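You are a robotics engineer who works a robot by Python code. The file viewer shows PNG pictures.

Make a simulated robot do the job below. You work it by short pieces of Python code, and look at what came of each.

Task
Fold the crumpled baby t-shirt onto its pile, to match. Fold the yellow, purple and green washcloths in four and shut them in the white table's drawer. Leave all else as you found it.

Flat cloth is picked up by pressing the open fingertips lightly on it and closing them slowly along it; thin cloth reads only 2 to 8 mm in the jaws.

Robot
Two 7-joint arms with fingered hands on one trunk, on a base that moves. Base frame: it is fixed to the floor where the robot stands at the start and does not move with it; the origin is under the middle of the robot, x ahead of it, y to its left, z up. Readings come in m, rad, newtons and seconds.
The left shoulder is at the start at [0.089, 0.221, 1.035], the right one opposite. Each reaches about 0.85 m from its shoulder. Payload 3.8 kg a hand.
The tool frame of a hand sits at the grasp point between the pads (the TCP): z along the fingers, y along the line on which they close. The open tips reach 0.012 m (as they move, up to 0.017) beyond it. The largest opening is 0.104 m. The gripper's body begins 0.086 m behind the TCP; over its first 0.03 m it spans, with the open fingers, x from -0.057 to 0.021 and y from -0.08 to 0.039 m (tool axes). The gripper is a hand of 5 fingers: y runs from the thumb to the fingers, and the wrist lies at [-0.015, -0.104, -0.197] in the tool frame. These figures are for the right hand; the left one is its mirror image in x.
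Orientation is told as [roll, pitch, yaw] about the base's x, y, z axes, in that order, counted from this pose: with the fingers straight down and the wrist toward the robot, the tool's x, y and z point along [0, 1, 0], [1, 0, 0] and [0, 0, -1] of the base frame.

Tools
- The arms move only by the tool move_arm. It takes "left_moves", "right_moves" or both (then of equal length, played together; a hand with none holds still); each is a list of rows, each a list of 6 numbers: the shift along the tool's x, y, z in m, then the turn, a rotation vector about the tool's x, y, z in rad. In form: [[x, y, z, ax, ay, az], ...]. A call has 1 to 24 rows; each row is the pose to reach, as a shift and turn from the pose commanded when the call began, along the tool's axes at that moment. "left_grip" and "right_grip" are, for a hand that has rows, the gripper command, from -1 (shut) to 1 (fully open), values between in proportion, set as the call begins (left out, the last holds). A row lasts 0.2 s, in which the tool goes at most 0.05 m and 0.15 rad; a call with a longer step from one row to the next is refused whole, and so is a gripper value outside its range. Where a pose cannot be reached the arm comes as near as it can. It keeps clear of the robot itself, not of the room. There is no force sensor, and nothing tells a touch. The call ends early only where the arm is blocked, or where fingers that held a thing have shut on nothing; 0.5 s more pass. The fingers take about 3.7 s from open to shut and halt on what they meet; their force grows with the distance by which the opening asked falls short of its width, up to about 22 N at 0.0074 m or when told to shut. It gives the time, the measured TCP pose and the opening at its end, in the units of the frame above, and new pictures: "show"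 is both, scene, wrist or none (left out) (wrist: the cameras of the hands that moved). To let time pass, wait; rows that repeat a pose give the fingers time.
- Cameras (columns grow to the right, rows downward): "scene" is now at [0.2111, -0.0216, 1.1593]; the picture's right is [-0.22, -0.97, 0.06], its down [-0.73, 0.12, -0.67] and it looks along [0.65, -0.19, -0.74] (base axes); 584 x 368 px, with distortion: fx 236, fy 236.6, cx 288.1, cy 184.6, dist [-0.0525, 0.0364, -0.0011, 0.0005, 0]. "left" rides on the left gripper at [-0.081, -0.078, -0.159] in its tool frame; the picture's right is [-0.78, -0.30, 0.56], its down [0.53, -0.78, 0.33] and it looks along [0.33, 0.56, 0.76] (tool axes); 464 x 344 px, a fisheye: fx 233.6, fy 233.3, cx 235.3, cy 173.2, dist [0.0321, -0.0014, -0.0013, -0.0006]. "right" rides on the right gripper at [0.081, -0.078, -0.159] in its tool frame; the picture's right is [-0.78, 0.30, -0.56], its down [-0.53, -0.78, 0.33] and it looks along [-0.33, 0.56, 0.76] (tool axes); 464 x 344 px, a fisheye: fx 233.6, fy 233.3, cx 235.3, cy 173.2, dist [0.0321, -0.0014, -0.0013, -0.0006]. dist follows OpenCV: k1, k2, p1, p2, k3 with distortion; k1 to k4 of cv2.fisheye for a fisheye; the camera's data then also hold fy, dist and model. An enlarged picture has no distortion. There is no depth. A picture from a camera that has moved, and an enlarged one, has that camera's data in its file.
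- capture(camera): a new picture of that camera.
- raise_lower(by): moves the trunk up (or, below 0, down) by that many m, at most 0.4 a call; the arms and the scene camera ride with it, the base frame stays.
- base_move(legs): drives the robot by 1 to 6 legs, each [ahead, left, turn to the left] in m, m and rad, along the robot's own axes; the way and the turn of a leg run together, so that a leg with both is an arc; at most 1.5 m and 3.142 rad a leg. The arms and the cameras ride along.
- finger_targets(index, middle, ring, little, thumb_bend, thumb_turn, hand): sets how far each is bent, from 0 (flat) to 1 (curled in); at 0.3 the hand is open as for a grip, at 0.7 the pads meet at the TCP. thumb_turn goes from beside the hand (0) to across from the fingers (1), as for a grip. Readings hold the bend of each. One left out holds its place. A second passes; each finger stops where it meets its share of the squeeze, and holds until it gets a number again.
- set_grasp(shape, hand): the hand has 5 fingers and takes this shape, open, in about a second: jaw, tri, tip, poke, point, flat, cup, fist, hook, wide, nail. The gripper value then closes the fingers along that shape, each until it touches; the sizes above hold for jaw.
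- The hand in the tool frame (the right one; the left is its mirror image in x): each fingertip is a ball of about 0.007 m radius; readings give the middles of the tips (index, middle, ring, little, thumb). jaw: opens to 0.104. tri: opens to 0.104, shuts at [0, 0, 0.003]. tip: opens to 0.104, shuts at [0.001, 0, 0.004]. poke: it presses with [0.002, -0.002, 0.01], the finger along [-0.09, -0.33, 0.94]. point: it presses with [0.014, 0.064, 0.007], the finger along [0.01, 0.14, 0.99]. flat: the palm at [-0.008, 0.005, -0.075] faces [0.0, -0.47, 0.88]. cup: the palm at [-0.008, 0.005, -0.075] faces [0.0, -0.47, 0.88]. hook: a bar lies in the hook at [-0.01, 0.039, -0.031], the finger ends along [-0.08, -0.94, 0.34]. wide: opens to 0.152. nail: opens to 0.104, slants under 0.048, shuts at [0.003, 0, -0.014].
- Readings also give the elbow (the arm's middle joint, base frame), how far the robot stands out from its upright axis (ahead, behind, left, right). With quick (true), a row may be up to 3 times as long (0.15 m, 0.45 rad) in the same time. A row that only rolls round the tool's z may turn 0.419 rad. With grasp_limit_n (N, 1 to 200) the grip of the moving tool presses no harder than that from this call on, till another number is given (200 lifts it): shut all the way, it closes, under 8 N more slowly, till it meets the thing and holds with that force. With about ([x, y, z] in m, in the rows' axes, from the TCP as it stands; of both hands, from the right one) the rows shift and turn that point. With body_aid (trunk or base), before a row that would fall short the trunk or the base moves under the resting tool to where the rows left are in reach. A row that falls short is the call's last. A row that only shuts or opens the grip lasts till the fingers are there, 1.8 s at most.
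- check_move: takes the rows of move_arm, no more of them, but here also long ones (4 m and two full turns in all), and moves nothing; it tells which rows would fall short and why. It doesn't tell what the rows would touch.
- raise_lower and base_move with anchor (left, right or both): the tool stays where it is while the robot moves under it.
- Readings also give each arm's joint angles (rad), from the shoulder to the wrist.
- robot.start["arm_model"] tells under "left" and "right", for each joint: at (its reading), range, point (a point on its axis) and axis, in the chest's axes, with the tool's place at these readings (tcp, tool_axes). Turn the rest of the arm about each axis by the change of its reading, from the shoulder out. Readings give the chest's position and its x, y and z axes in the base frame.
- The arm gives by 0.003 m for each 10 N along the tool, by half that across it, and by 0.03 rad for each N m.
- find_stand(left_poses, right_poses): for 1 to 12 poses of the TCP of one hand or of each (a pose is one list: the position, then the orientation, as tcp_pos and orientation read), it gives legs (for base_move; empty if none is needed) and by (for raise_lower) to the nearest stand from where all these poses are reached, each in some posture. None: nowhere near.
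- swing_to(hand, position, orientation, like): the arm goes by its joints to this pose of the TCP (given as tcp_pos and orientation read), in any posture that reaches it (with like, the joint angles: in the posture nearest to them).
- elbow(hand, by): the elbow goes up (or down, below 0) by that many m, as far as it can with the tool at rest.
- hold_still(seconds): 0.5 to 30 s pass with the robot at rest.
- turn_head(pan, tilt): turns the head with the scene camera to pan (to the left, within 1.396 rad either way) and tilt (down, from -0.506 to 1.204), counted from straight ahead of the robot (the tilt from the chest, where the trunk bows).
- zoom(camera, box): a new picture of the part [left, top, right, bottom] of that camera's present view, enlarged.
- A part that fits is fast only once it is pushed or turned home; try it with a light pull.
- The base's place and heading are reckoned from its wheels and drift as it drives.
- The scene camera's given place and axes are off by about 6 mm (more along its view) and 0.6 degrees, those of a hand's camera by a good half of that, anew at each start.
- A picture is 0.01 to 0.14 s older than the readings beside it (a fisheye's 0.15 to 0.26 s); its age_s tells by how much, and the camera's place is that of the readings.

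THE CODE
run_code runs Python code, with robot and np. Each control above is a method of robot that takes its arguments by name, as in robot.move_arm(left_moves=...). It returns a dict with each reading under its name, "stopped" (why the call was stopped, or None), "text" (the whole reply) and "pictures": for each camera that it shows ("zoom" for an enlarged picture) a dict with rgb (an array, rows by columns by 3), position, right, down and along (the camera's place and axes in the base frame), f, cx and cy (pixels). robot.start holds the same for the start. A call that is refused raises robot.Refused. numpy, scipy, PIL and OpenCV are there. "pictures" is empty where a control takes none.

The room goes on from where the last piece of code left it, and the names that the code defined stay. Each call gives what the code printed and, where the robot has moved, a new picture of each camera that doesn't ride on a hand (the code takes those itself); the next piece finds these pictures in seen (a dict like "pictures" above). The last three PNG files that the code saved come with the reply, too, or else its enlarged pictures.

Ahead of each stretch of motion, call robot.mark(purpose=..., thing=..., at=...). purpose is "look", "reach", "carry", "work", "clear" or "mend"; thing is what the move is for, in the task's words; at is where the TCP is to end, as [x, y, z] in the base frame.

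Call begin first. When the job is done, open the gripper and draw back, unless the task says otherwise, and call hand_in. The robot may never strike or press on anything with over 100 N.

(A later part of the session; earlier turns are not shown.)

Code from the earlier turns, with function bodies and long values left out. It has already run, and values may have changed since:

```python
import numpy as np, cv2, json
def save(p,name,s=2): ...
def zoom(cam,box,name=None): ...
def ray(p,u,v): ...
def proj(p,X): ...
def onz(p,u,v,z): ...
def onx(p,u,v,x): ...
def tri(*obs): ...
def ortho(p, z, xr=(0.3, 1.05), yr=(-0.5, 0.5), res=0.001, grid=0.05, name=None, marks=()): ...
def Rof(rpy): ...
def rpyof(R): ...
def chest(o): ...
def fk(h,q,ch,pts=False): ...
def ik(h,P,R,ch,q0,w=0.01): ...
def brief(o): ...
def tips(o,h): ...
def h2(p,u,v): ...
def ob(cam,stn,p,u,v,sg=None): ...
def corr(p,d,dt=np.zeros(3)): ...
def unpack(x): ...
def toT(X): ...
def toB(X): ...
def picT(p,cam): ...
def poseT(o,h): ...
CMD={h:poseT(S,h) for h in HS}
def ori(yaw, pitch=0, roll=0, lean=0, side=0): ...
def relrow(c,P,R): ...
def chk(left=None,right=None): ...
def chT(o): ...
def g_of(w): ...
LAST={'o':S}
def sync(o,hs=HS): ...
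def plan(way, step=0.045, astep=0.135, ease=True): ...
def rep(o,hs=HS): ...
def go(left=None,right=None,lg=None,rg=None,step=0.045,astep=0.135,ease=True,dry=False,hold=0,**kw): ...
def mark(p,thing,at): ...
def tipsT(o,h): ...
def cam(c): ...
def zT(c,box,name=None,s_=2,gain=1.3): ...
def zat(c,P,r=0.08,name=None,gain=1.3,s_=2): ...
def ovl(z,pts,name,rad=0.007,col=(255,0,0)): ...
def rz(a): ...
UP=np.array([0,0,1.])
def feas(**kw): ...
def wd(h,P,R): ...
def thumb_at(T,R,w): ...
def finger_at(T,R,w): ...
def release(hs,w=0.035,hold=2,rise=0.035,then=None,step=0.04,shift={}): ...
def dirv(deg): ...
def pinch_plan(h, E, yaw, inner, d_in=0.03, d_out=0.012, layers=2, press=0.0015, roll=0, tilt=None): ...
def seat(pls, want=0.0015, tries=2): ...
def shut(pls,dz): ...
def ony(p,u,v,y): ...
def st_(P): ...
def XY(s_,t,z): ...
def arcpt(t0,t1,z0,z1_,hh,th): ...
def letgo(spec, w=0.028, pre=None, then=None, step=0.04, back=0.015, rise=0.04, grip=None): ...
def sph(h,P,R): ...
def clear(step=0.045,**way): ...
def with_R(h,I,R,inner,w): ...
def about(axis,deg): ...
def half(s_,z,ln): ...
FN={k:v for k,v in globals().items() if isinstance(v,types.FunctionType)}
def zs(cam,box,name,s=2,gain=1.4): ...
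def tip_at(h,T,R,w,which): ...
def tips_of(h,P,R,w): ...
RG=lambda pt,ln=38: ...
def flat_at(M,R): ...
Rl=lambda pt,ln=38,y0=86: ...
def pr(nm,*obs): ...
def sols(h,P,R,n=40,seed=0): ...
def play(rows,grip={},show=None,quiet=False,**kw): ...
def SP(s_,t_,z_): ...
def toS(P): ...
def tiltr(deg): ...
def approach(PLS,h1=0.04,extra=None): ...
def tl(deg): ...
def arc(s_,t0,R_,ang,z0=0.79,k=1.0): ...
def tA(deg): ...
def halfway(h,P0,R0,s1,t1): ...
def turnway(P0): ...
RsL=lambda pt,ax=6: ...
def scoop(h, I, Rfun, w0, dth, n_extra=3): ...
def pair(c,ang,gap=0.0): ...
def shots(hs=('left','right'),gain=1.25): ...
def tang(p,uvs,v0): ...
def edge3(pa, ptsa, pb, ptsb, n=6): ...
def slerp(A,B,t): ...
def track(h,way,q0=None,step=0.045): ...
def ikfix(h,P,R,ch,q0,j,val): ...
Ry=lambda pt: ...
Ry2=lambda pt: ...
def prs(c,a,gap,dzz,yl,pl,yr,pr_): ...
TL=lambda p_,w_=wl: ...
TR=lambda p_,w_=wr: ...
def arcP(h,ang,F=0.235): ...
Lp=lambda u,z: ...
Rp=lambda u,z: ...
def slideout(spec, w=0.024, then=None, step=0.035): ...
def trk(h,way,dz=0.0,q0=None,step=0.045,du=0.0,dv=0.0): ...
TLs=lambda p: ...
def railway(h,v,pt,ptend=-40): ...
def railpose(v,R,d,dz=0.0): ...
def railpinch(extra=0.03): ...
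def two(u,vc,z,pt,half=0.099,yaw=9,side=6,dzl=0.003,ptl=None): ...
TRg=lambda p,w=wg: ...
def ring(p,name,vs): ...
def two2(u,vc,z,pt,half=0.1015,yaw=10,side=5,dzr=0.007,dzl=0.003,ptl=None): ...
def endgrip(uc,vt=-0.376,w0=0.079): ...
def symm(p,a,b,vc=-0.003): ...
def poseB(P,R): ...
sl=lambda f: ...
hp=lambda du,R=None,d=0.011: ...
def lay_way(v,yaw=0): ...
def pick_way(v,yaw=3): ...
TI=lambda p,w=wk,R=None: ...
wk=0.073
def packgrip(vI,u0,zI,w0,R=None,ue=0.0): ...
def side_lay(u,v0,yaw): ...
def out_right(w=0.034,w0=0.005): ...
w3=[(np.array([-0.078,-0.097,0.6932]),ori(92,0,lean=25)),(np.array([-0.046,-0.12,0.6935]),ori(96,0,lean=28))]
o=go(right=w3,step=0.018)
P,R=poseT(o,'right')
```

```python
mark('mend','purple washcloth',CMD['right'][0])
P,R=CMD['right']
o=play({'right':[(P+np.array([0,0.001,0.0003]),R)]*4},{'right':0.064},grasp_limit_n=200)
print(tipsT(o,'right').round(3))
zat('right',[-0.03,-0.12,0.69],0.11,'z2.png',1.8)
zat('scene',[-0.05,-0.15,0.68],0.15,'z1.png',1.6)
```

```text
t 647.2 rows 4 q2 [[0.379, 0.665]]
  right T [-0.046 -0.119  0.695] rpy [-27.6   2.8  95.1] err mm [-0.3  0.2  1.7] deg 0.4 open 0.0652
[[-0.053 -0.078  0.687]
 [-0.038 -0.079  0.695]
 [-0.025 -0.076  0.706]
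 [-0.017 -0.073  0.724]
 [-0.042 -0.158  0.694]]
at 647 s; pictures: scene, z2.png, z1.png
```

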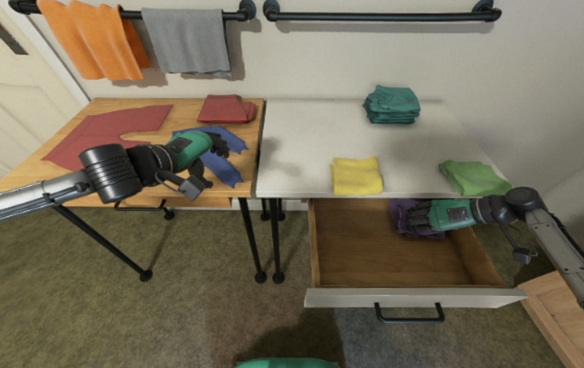

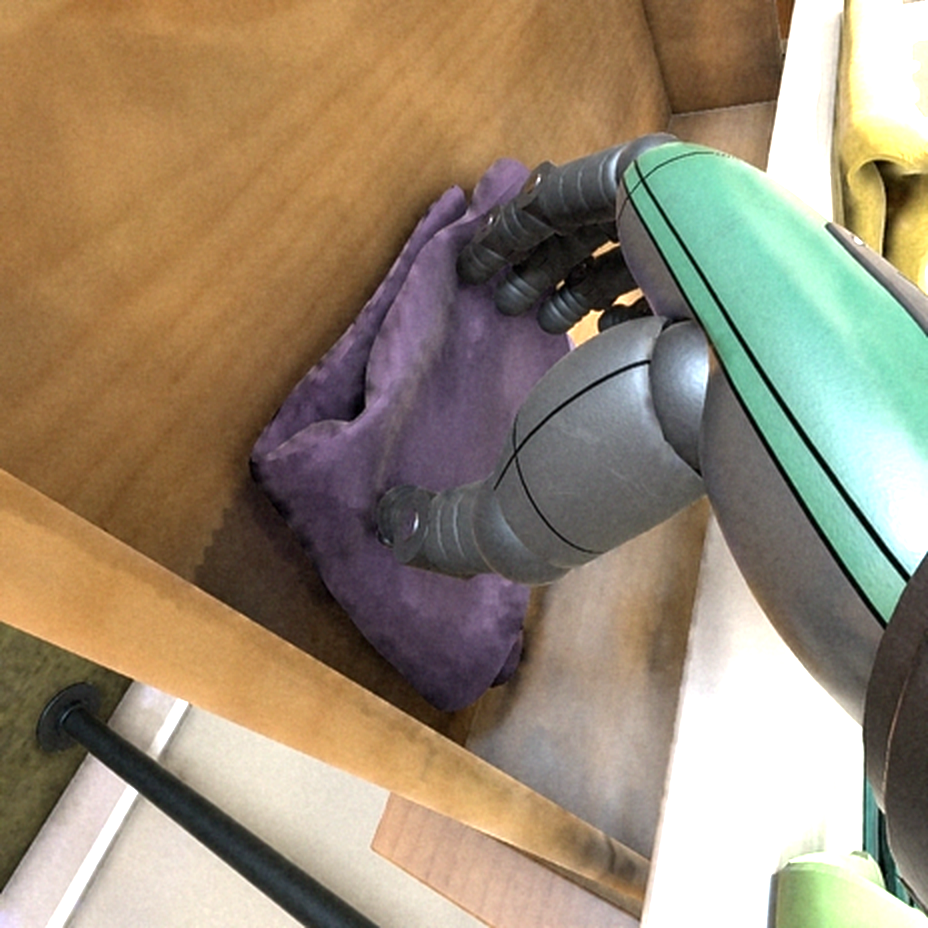

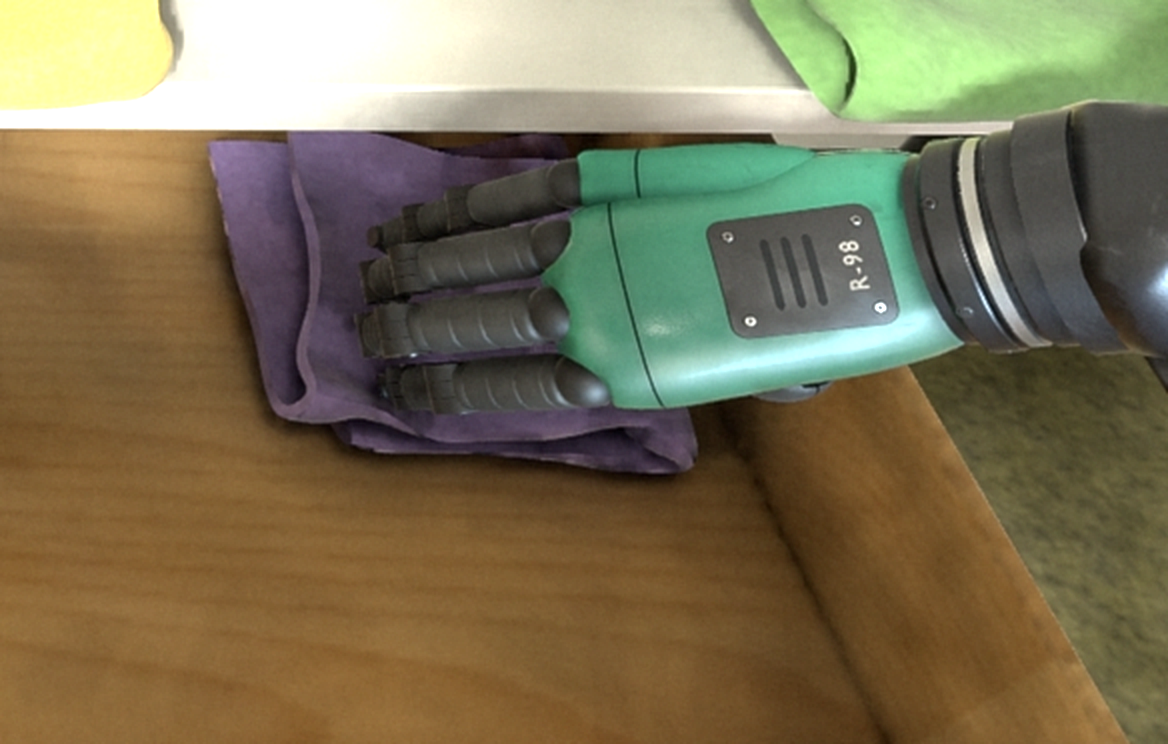

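```python
z=zat('scene',[0.04,-0.245,0.8],0.12,'z1.png',1.3)
ps=cam('scene')
gA=[(np.array([-0.062,-0.119,0.725]),ori(95,0,lean=27)),(np.array([-0.095,-0.13,0.775]),ori(72,-8,lean=18)),(np.array([-0.10,-0.19,0.815]),ori(35,-22,lean=5)),TI([-0.03,-0.238,0.848])]
gB=[TI([0.008,-0.24,0.826]),TI([0.023,-0.24,0.804])]
print(feas(right=gA+gB)); T_=trk('right',gA+gB); print(T_.round(2))
print([g[0].round(3) for g in gA+gB])
```

```text
True
[[ 0.32  0.69  0.01  1.28  1.41 -1.36 -2.13  0.    0.  ]
 [ 0.24  0.72  0.1   1.39  1.46 -1.39 -1.99  0.    0.  ]
 [ 0.18  0.72  0.18  1.44  1.51 -1.4  -1.88  0.    0.  ]
 [ 0.14  0.72  0.24  1.46  1.56 -1.41 -1.77  0.    0.  ]
 [ 0.11  0.71  0.3   1.47  1.59 -1.39 -1.67  0.    0.  ]
 [ 0.07  0.69  0.37  1.5   1.6  -1.36 -1.58  0.    0.  ]
 [ 0.04  0.67  0.44  1.52  1.61 -1.32 -1.49  0.    0.  ]
 [ 0.01  0.65  0.5   1.53  1.62 -1.29 -1.39  0.    0.  ]
 [-0.01  0.63  0.55  1.54  1.61 -1.24 -1.3   0.    0.  ]
 [-0.04  0.6   0.6   1.57  1.6  -1.18 -1.22  0.    0.  ]
 [-0.06  0.55  0.64  1.6   1.56 -1.1  -1.17  0.    0.  ]
 [-0.06  0.51  0.67  1.62  1.52 -1.   -1.11  0.    0.  ]
 [-0.05  0.46  0.68  1.64  1.45 -0.9  -1.04  0.    0.  ]
 [-0.02  0.42  0.66  1.65  1.35 -0.79 -0.95  0.    0.  ]
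 [ 0.11  0.43  0.58  1.48  1.35 -0.75 -1.04  0.    0.  ]
 [ 0.16  0.42  0.56  1.38  1.38 -0.73 -1.12  0.    0.  ]]
[array([-0.062, -0.119,  0.725]), array([-0.095, -0.13 ,  0.775]), array([-0.1  , -0.19 ,  0.815]), array([-0.066, -0.246,  0.826]), array([-0.028, -0.248,  0.804]), array([-0.013, -0.248,  0.782])]
at 647 s; pictures: scene, z1.png
```

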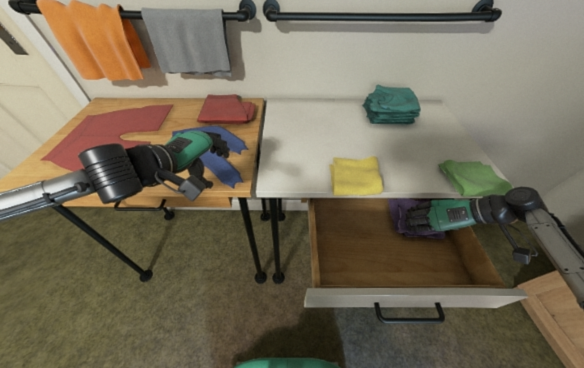

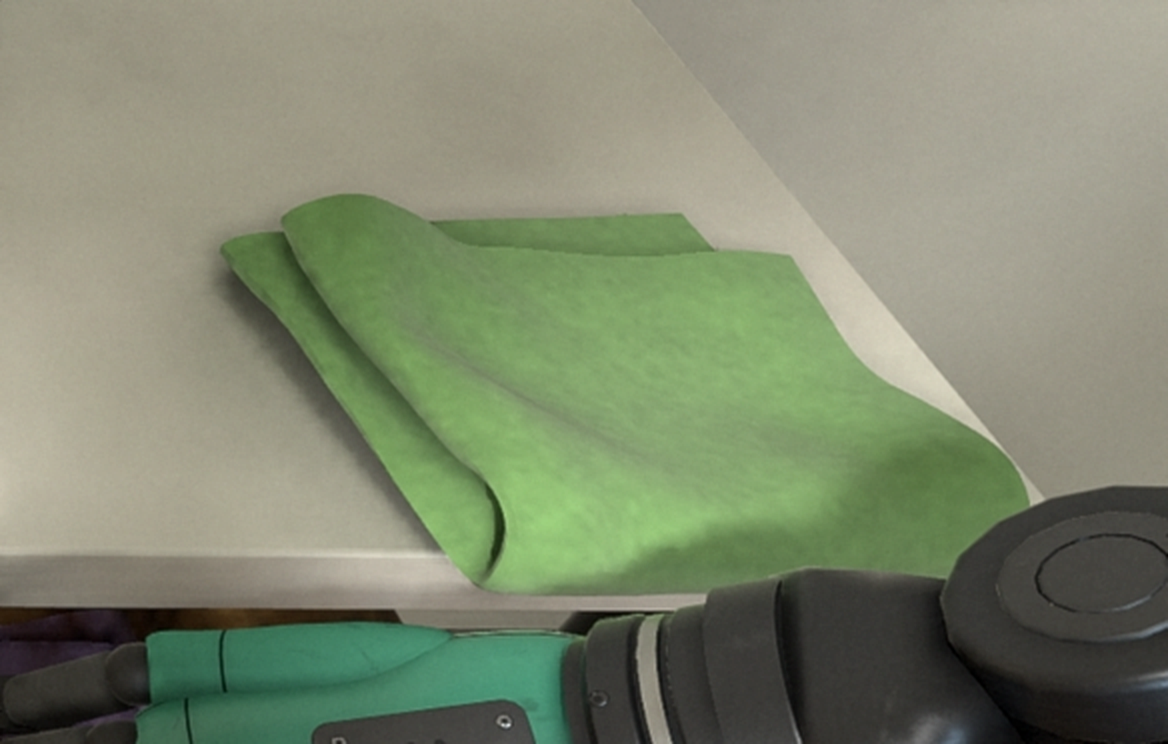

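```python
mark('reach','green washcloth',gB[-1][0])
rows=plan({'right':gA},0.04)['right']
o=play({'right':rows[:3]},quiet=True) if False else None
o=go(right=gA,step=0.04)
print(tipsT(o,'right').round(3))
p=cam('right'); shots(('right',),1.2)
zat('scene',[-0.02,-0.12,0.68],0.13,'z1.png',1.6)
```

```text
t 651.1 rows 15 q2 [[-0.049, 0.426]]
  right T [-0.066 -0.245  0.827] rpy [ -0.3 -36.1   3.3] err mm [0.  1.2 1.2] deg 0.3 open 0.065
[[-0.032 -0.236  0.847]
 [-0.032 -0.254  0.847]
 [-0.032 -0.27   0.851]
 [-0.037 -0.287  0.862]
 [-0.096 -0.246  0.802]]
at 651 s; pictures: scene, right.png, z1.png
```

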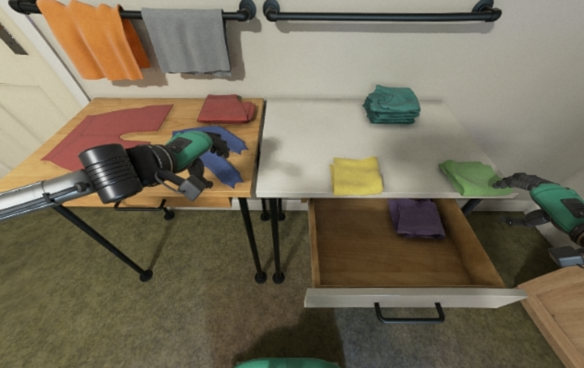

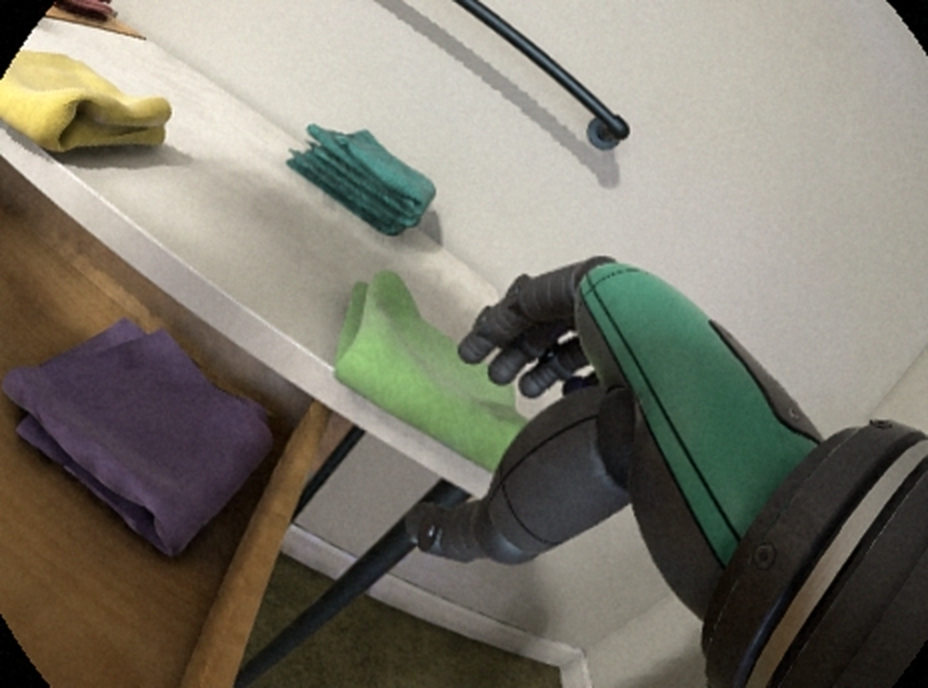

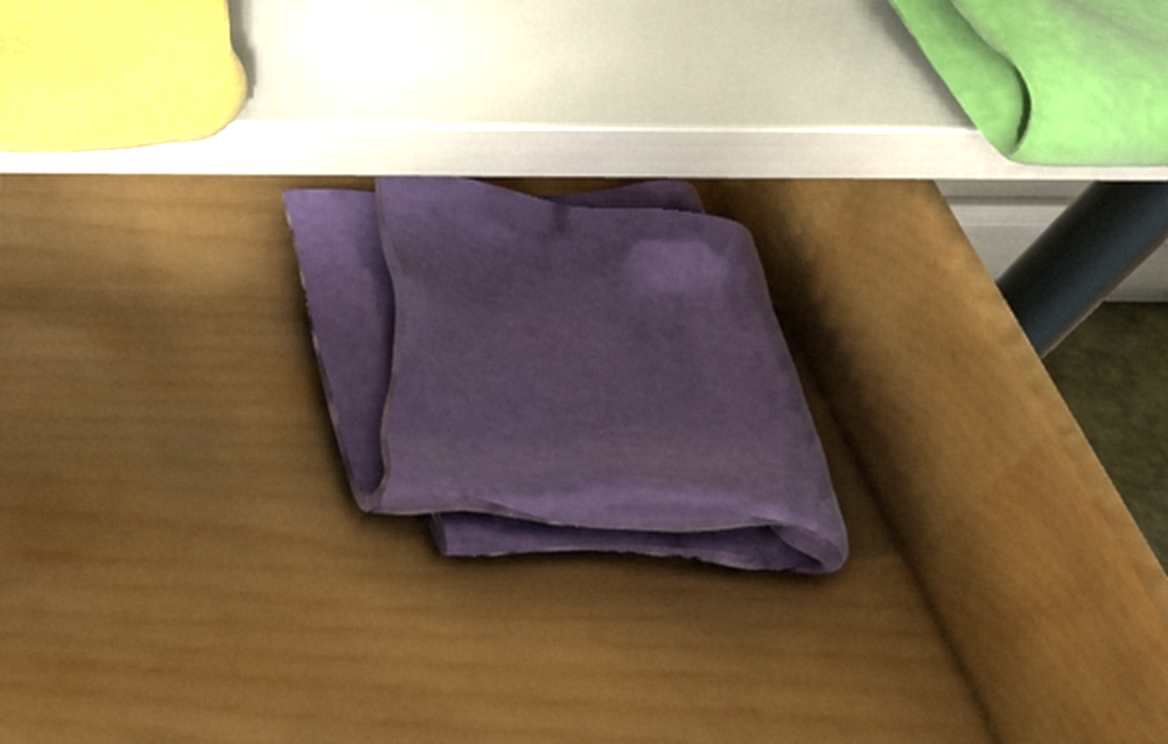

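```python
zs=zat('scene',[0.03,-0.245,0.8],0.11,'z1.png',1.2)
zr=zat('right',[0.02,-0.23,0.80],0.11,'z2.png',1.1)
ps=cam('scene')
for nm,(x,y) in dict(FL=(396,232),FL2=(402,235),FR=(445,237),BL=(390,201)).items(): print(nm,onz(ps,x,y,0.68).round(3))
```

```text
Traceback (most recent call last):
  File "code354", line 2, in <module>
    zr=zat('right',[0.02,-0.23,0.80],0.11,'z2.png',1.1)
  File "code19", line 60, in zat
    return zT(c,[max(0,uv[0]-kx),max(0,uv[1]-k),min(W,uv[0]+kx),min(H,uv[1]+k)],name,s_,gain)
  File "code19", line 56, in zT
    def zT(c,box,name=None,s_=2,gain=1.3): return picT(zs(c,[int(x) for x in box],name or 'tmp.png',s_,gain),c)
                                                       ~~^^^^^^^^^^^^^^^^^^^^^^^^^^^^^^^^^^^^^^^^^^^^^^^^^^^
TypeError: 'dict' object is not callable
at 651 s; pictures: z1.png
```

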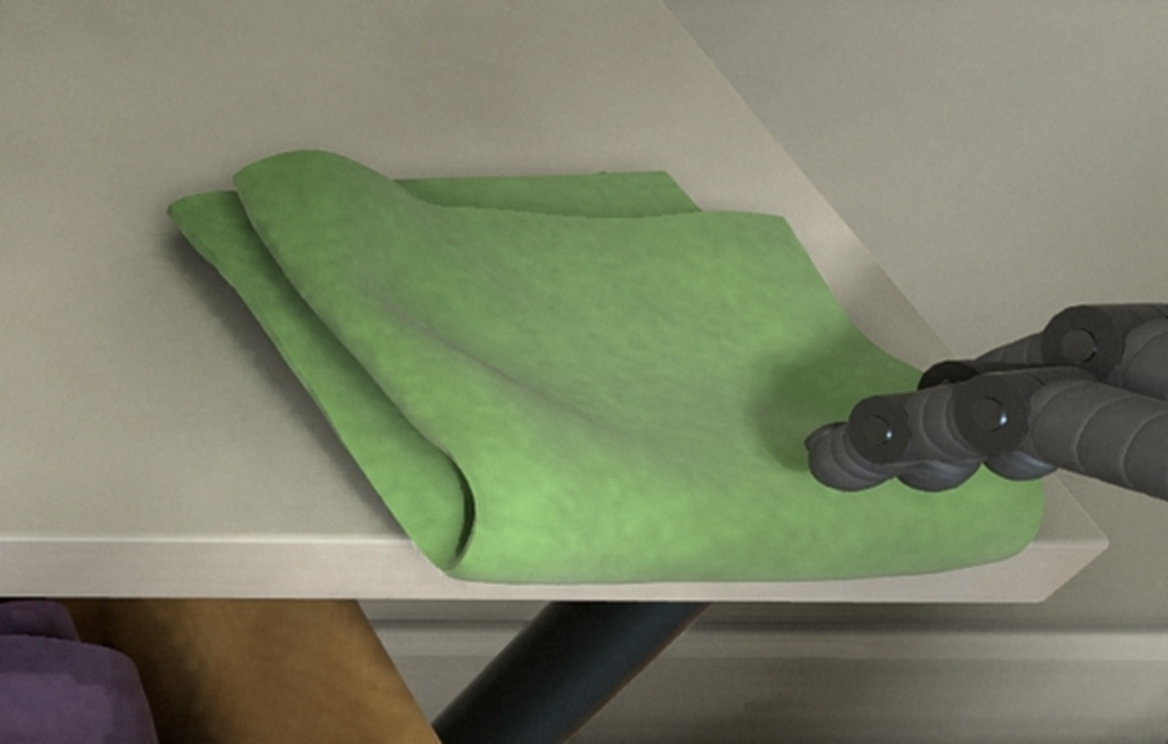

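```python
Zs=zs; zs=FN['zs']
Zr=zat('right',[0.02,-0.23,0.80],0.11,'z2.png',1.1)
ps=cam('scene')
for nm,(x,y) in dict(FL=(396,232),FL2=(402,235),FR=(445,237),BL=(390,201)).items(): print(nm,onz(ps,x,y,0.68).round(3))
for nm,(x,y,z_) in dict(apexL=(452,572,0.79),apexR=(1040,520,0.80),edge=(100,540,0.785),corner=(1107,543,0.785),idx=(835,458,0.847)).items(): print(nm,onz(Zs,x,y,z_).round(3))
```

```text
FL [-0.066 -0.038  0.68 ]
FL2 [-0.076 -0.052  0.68 ]
FR [-0.083 -0.173  0.68 ]
BL [ 0.045 -0.052  0.68 ]
apexL [-0.021 -0.19   0.79 ]
apexR [-0.014 -0.321  0.8  ]
edge [-0.008 -0.118  0.785]
corner [-0.009 -0.352  0.785]
idx [-0.036 -0.23   0.847]
at 651 s; pictures: z2.png
```

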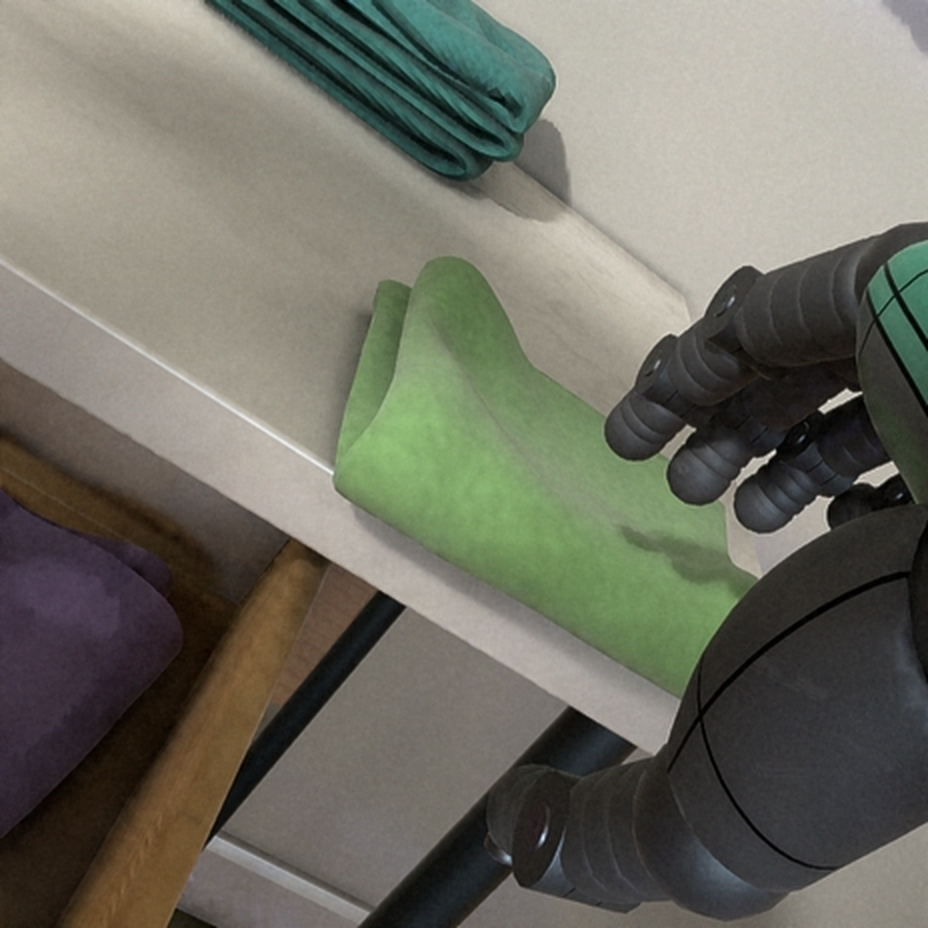

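```python
print(pr('apexL',(Zs,452,572),(Zr,336,485)))
vI=-0.25; u0=0.026
gB=[TI([0.010,vI+0.002,0.828]),TI([u0,vI,0.804])]
assert feas(right=gB)
mark('reach','green washcloth',gB[-1][0])
o=go(right=gB,rg=wk,step=0.022)
print(tipsT(o,'right').round(3))
Zs=zat('scene',[0.03,-0.245,0.8],0.11,'z1.png',1.2)
Zr=zat('right',[0.0,-0.24,0.79],0.09,'z2.png',1.2)
```

```text
apexL [-0.017 -0.195  0.786] [1.2 1.2]
[-0.017 -0.195  0.786]
t 652.5 rows 5 q2 [[0.171, 0.449]]
  right T [-0.01  -0.256  0.783] rpy [ -0.1 -36.    3. ] err mm [0.4 2.3 1.1] deg 0.1 open 0.0728
[[ 0.027 -0.248  0.805]
 [ 0.028 -0.265  0.806]
 [ 0.027 -0.281  0.81 ]
 [ 0.021 -0.297  0.822]
 [-0.044 -0.257  0.755]]
at 653 s; pictures: scene, z1.png, z2.png
```

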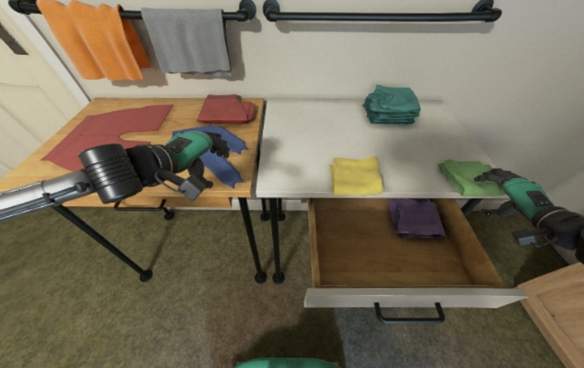

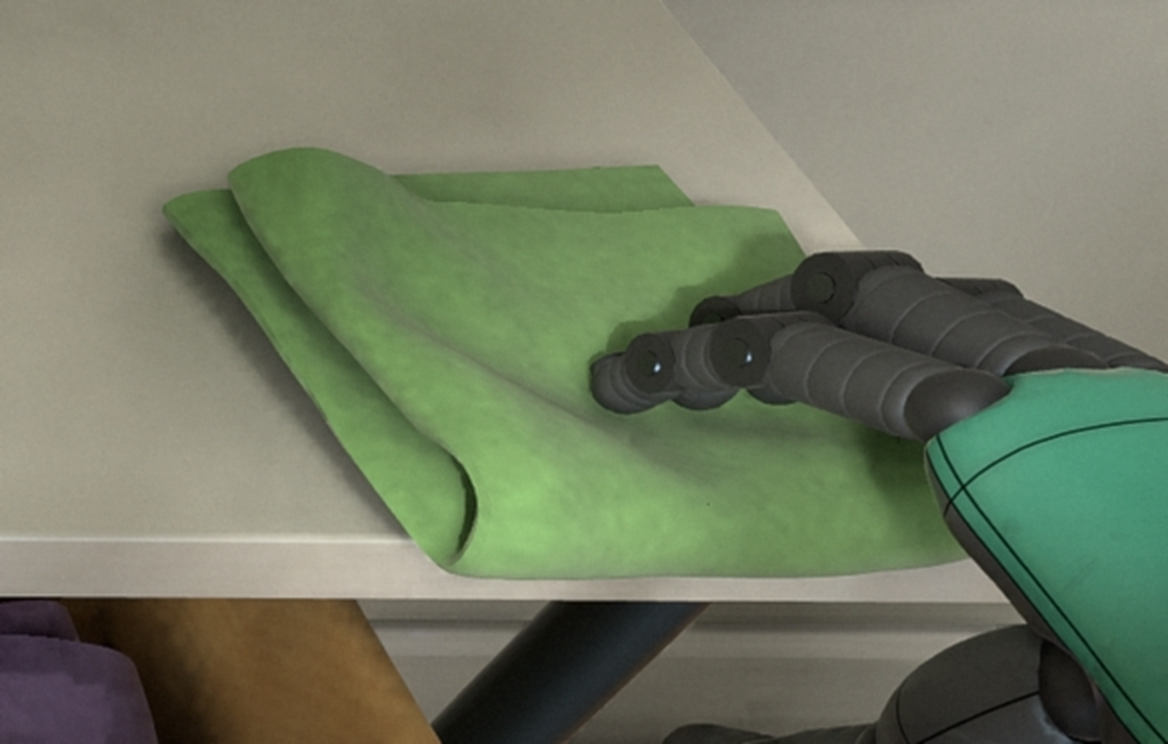

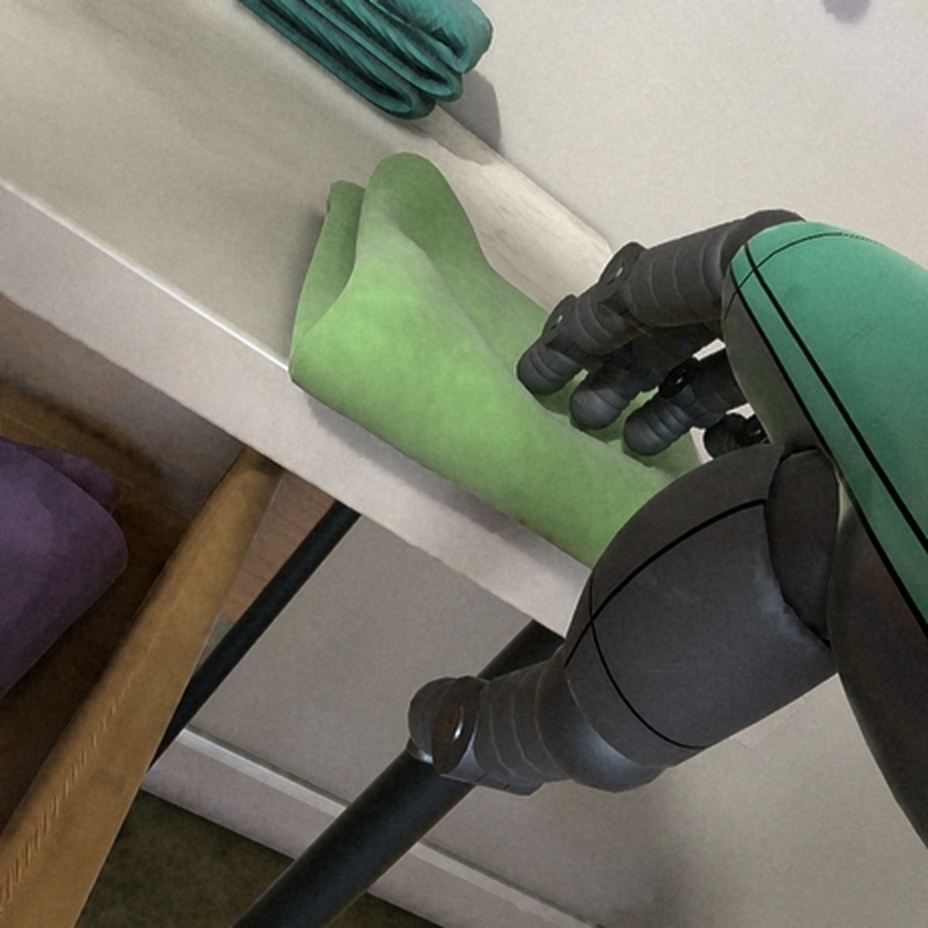

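```python
mark('work','green washcloth',TI([u0,vI,0.7995])[0])
o=go(right=[TI([u0,vI,0.7995])],step=0.01)
print(tipsT(o,'right').round(4))
Zr=zat('right',[0.0,-0.24,0.79],0.09,'z2.png',1.2)
```

```text
t 653.2 rows 1 q2 [[0.175, 0.443]]
  right T [-0.01  -0.255  0.78 ] rpy [ -0.1 -36.2   2.9] err mm [-0.1  2.7  2. ] deg 0.3 open 0.0738
[[ 0.028 -0.248  0.803]
 [ 0.028 -0.264  0.803]
 [ 0.026 -0.281  0.806]
 [ 0.02  -0.296  0.819]
 [-0.044 -0.257  0.752]]
at 653 s; pictures: scene, z2.png
```

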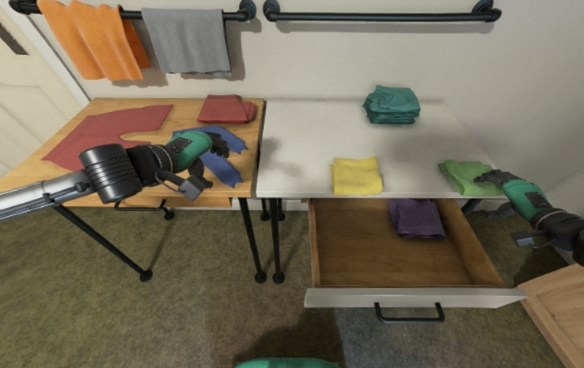

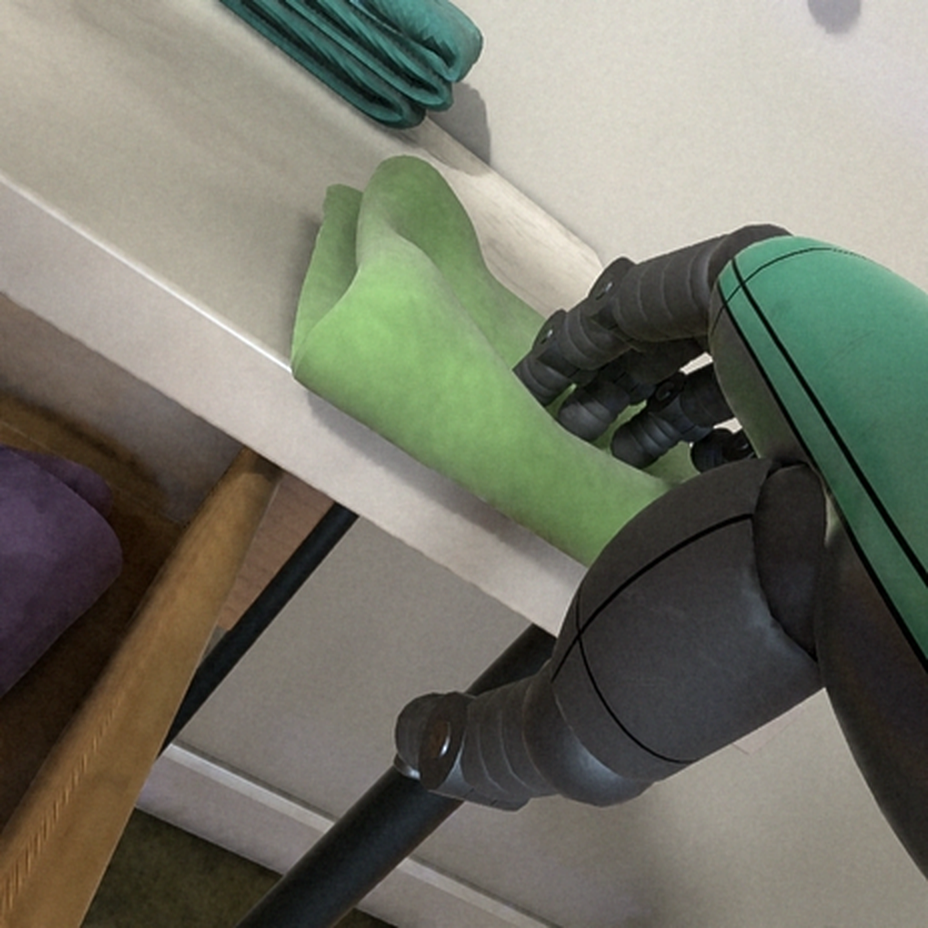

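```python
rows=packgrip(vI,u0,0.8008,0.074)
print(chk(right=rows)[:80])
mark('reach','green washcloth',rows[-1][0])
o=play({'right':rows},{'right':0.0},grasp_limit_n=14)
t=tipsT(o,'right'); print(t.round(4), np.linalg.norm(t[:4]-t[4],axis=1).round(4), o['right_bend'])
Zs=zat('scene',[0.0,-0.245,0.8],0.11,'z1.png',1.2)
Zr=zat('right',[-0.01,-0.25,0.79],0.09,'z2.png',1.2)
```

```text
every row is in reach
right fingertips at the last pose, as now bent (base frame
t 656.6 rows 14 q2 [[0.145, 0.468]]
  right T [-0.013 -0.255  0.804] rpy [ -0.1 -36.    3. ] err mm [-0.5  2.   0.7] deg 0.1 open 0.0
[[-0.003 -0.248  0.805]
 [-0.004 -0.265  0.804]
 [-0.009 -0.282  0.804]
 [-0.016 -0.297  0.815]
 [-0.024 -0.256  0.791]] [0.026 0.025 0.033 0.049] [0.67, 0.69, 0.71, 0.72, 0.69, 1.0]
at 657 s; pictures: scene, z1.png, z2.png
```

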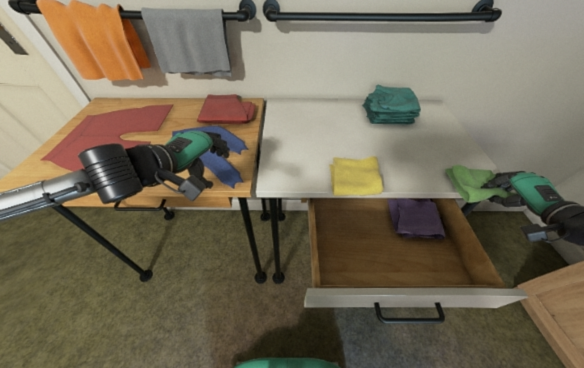

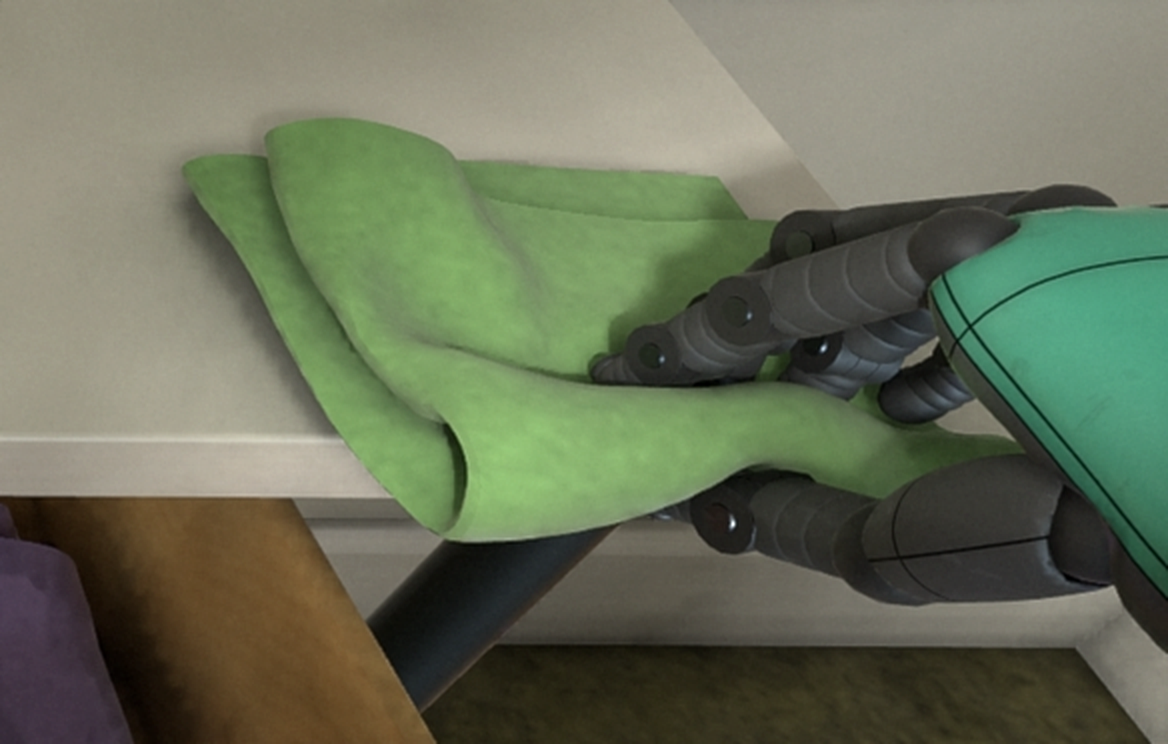

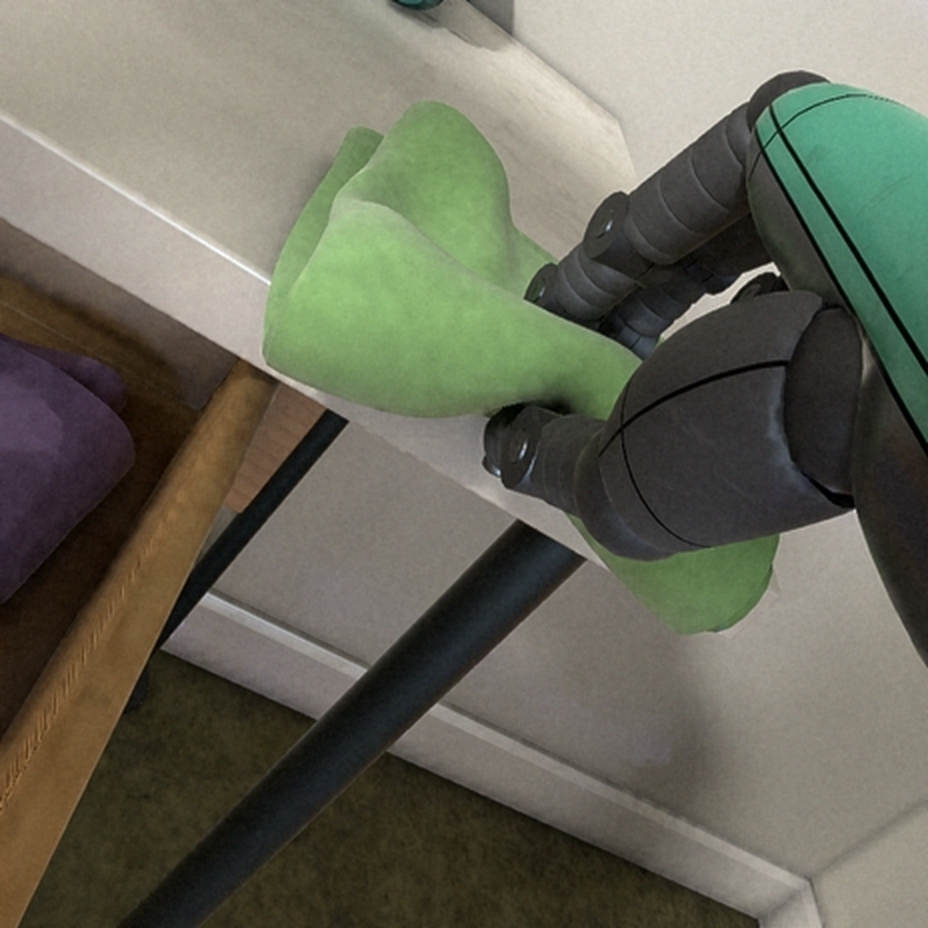

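```python
cA=[(np.array([-0.033,-0.254,0.837]),ori(3,-33)),(np.array([-0.075,-0.248,0.862]),ori(6,-23)),(np.array([-0.118,-0.205,0.87]),ori(22,-10)),(np.array([-0.135,-0.06,0.86]),ori(55,0)),(np.array([-0.138,0.085,0.83]),ori(82,3))]
assert feas(right=cA); T_=trk('right',cA,step=0.03); print(T_[::3].round(2)); clear(right=cA)
mark('carry','green washcloth',[-0.138,-0.02,0.701])
o=go(right=cA,step=0.03,astep=0.11)
t=tipsT(o,'right'); print(np.linalg.norm(t[:4]-t[4],axis=1).round(4), o['right_bend'])
Zs=zat('scene',CMD['right'][0]-UP*0.05,0.11,'z1.png',1.3)
Zr=zat('right',CMD['right'][0]-UP*0.05,0.12,'z2.png',1.3)
```

```text
[[ 0.12  0.49  0.55  1.47  1.33 -0.75 -0.96  0.    0.  ]
 [-0.05  0.64  0.64  1.73  1.22 -1.05 -0.63  0.    0.  ]
 [-0.09  0.78  0.59  1.82  1.34 -1.31 -0.69  0.    0.  ]
 [-0.04  0.85  0.39  1.93  1.39 -1.4  -0.75  0.    0.  ]
 [ 0.16  0.86  0.08  1.98  1.38 -1.47 -0.79  0.    0.  ]
 [ 0.37  0.75 -0.23  1.97  1.31 -1.54 -0.86  0.    0.  ]]
hands 0.262 13 [5, 2] rail/cloths (0.385, 13, 1) table (0.034, 0, 15) rows 14
t 661.0 rows 18 q2 [[0.422, 0.766]]
  right T [-0.137  0.087  0.83 ] rpy [-0.1  3.  81.9] err mm [ 0.8  1.9 -0.3] deg 0.2 open 0.0
[0.021 0.024 0.034 0.051] [0.67, 0.7, 0.71, 0.72, 0.69, 1.0]
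at 662 s; pictures: scene, z1.png, z2.png
```

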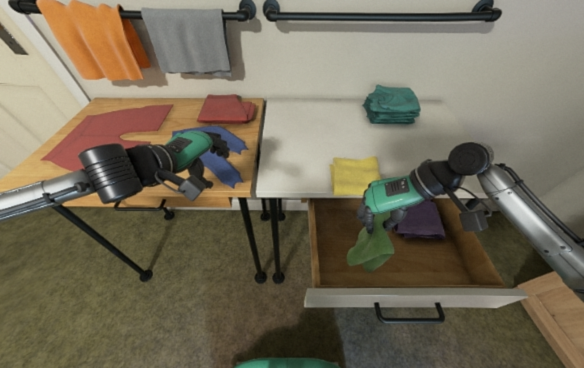

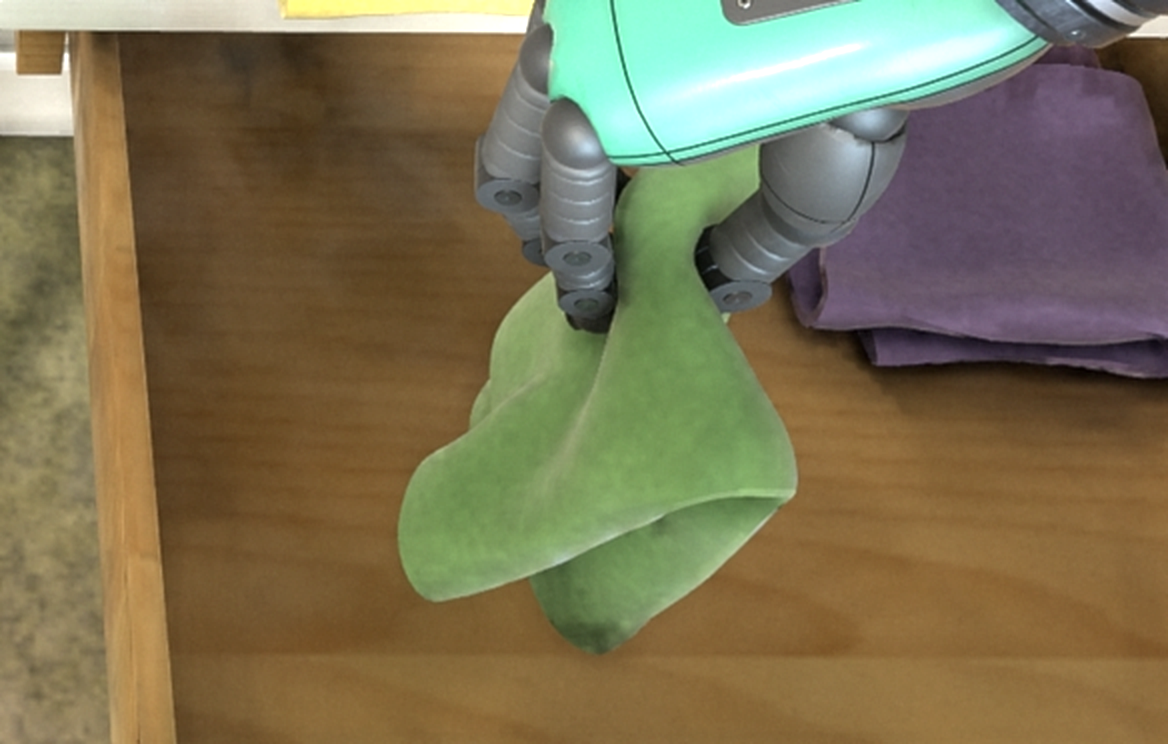

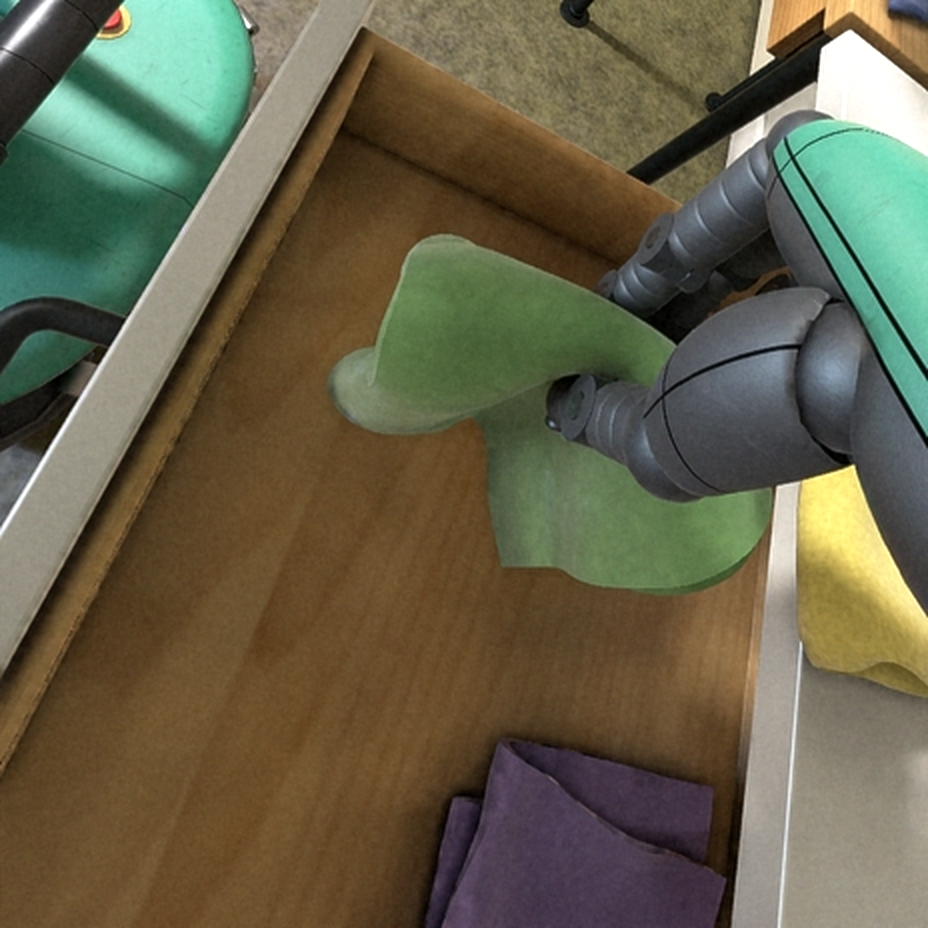

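```python
pr('F1F2',(Zs,795,492),(Zr,372,385))
pr('topF1',(Zs,425,595),(Zr,425,238))
pr('botF1',(Zs,600,652),(Zr,332,392))
pr('farbot',(Zs,728,320),(Zr,500,567))
for z_ in (0.72,0.74,0.76): print(z_,onz(Zr,500,567,z_).round(3),onz(Zr,482,420,z_).round(3))
for z_ in (0.79,0.81,0.83): print(z_,onz(Zr,690,594,z_).round(3))
print(tipsT(o,'right').round(3))
shots(('left',))
```

```text
F1F2 [-0.196  0.059  0.829] [0.7 0.7]
topF1 [-0.185  0.132  0.748] [3.8 3.8]
botF1 [-0.188  0.073  0.71 ] [2.4 2.4]
farbot [-0.117  0.03   0.762] [4.3 4.3]
0.72 [-0.102  0.029  0.72 ] [-0.127  0.08   0.72 ]
0.74 [-0.111  0.029  0.74 ] [-0.135  0.077  0.74 ]
0.76 [-0.12   0.029  0.76 ] [-0.142  0.073  0.76 ]
0.79 [-0.062  0.034  0.79 ]
0.81 [-0.079  0.034  0.81 ]
0.83 [-0.095  0.033  0.83 ]
[[-0.14   0.095  0.825]
 [-0.125  0.091  0.826]
 [-0.11   0.083  0.829]
 [-0.095  0.083  0.842]
 [-0.142  0.074  0.826]]
at 662 s; pictures: left.png
```

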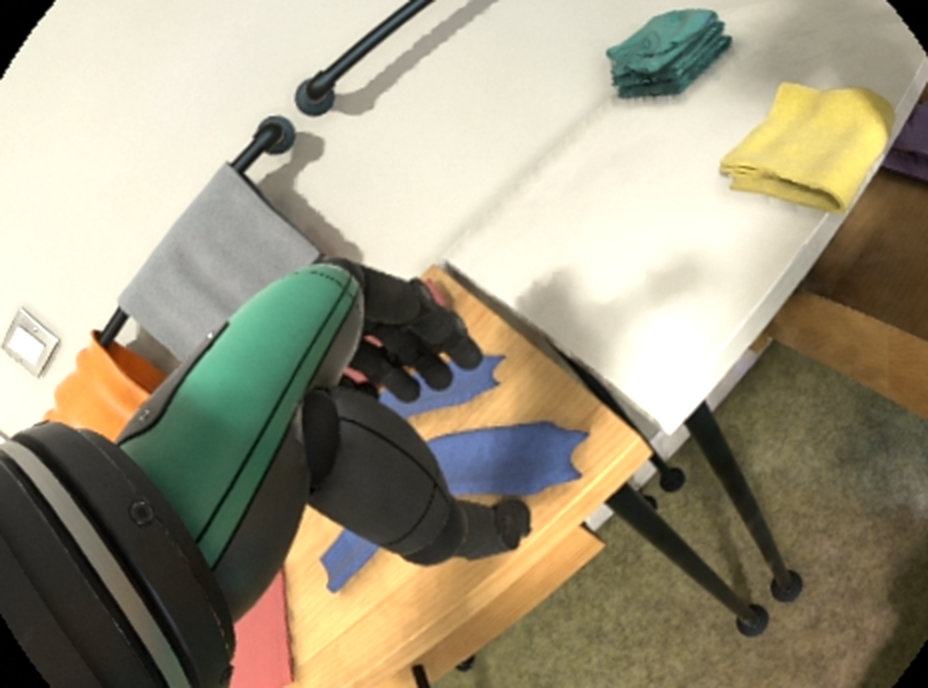

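```python
o=robot.finger_targets(middle=0.60,ring=0.55,little=0.55,hand='right'); LAST['o']=o
t=tipsT(o,'right'); print(np.linalg.norm(t[:4]-t[4],axis=1).round(4), o['right_bend'])
Zs=zat('scene',CMD['right'][0]-UP*0.05,0.11,'z1.png',1.3)
Zr=zat('right',CMD['right'][0]-UP*0.05,0.12,'z2.png',1.3)
```

```text
[0.021 0.035 0.039 0.056] [0.66, 0.6, 0.65, 0.63, 0.69, 1.0]
at 664 s; pictures: scene, z1.png, z2.png
```

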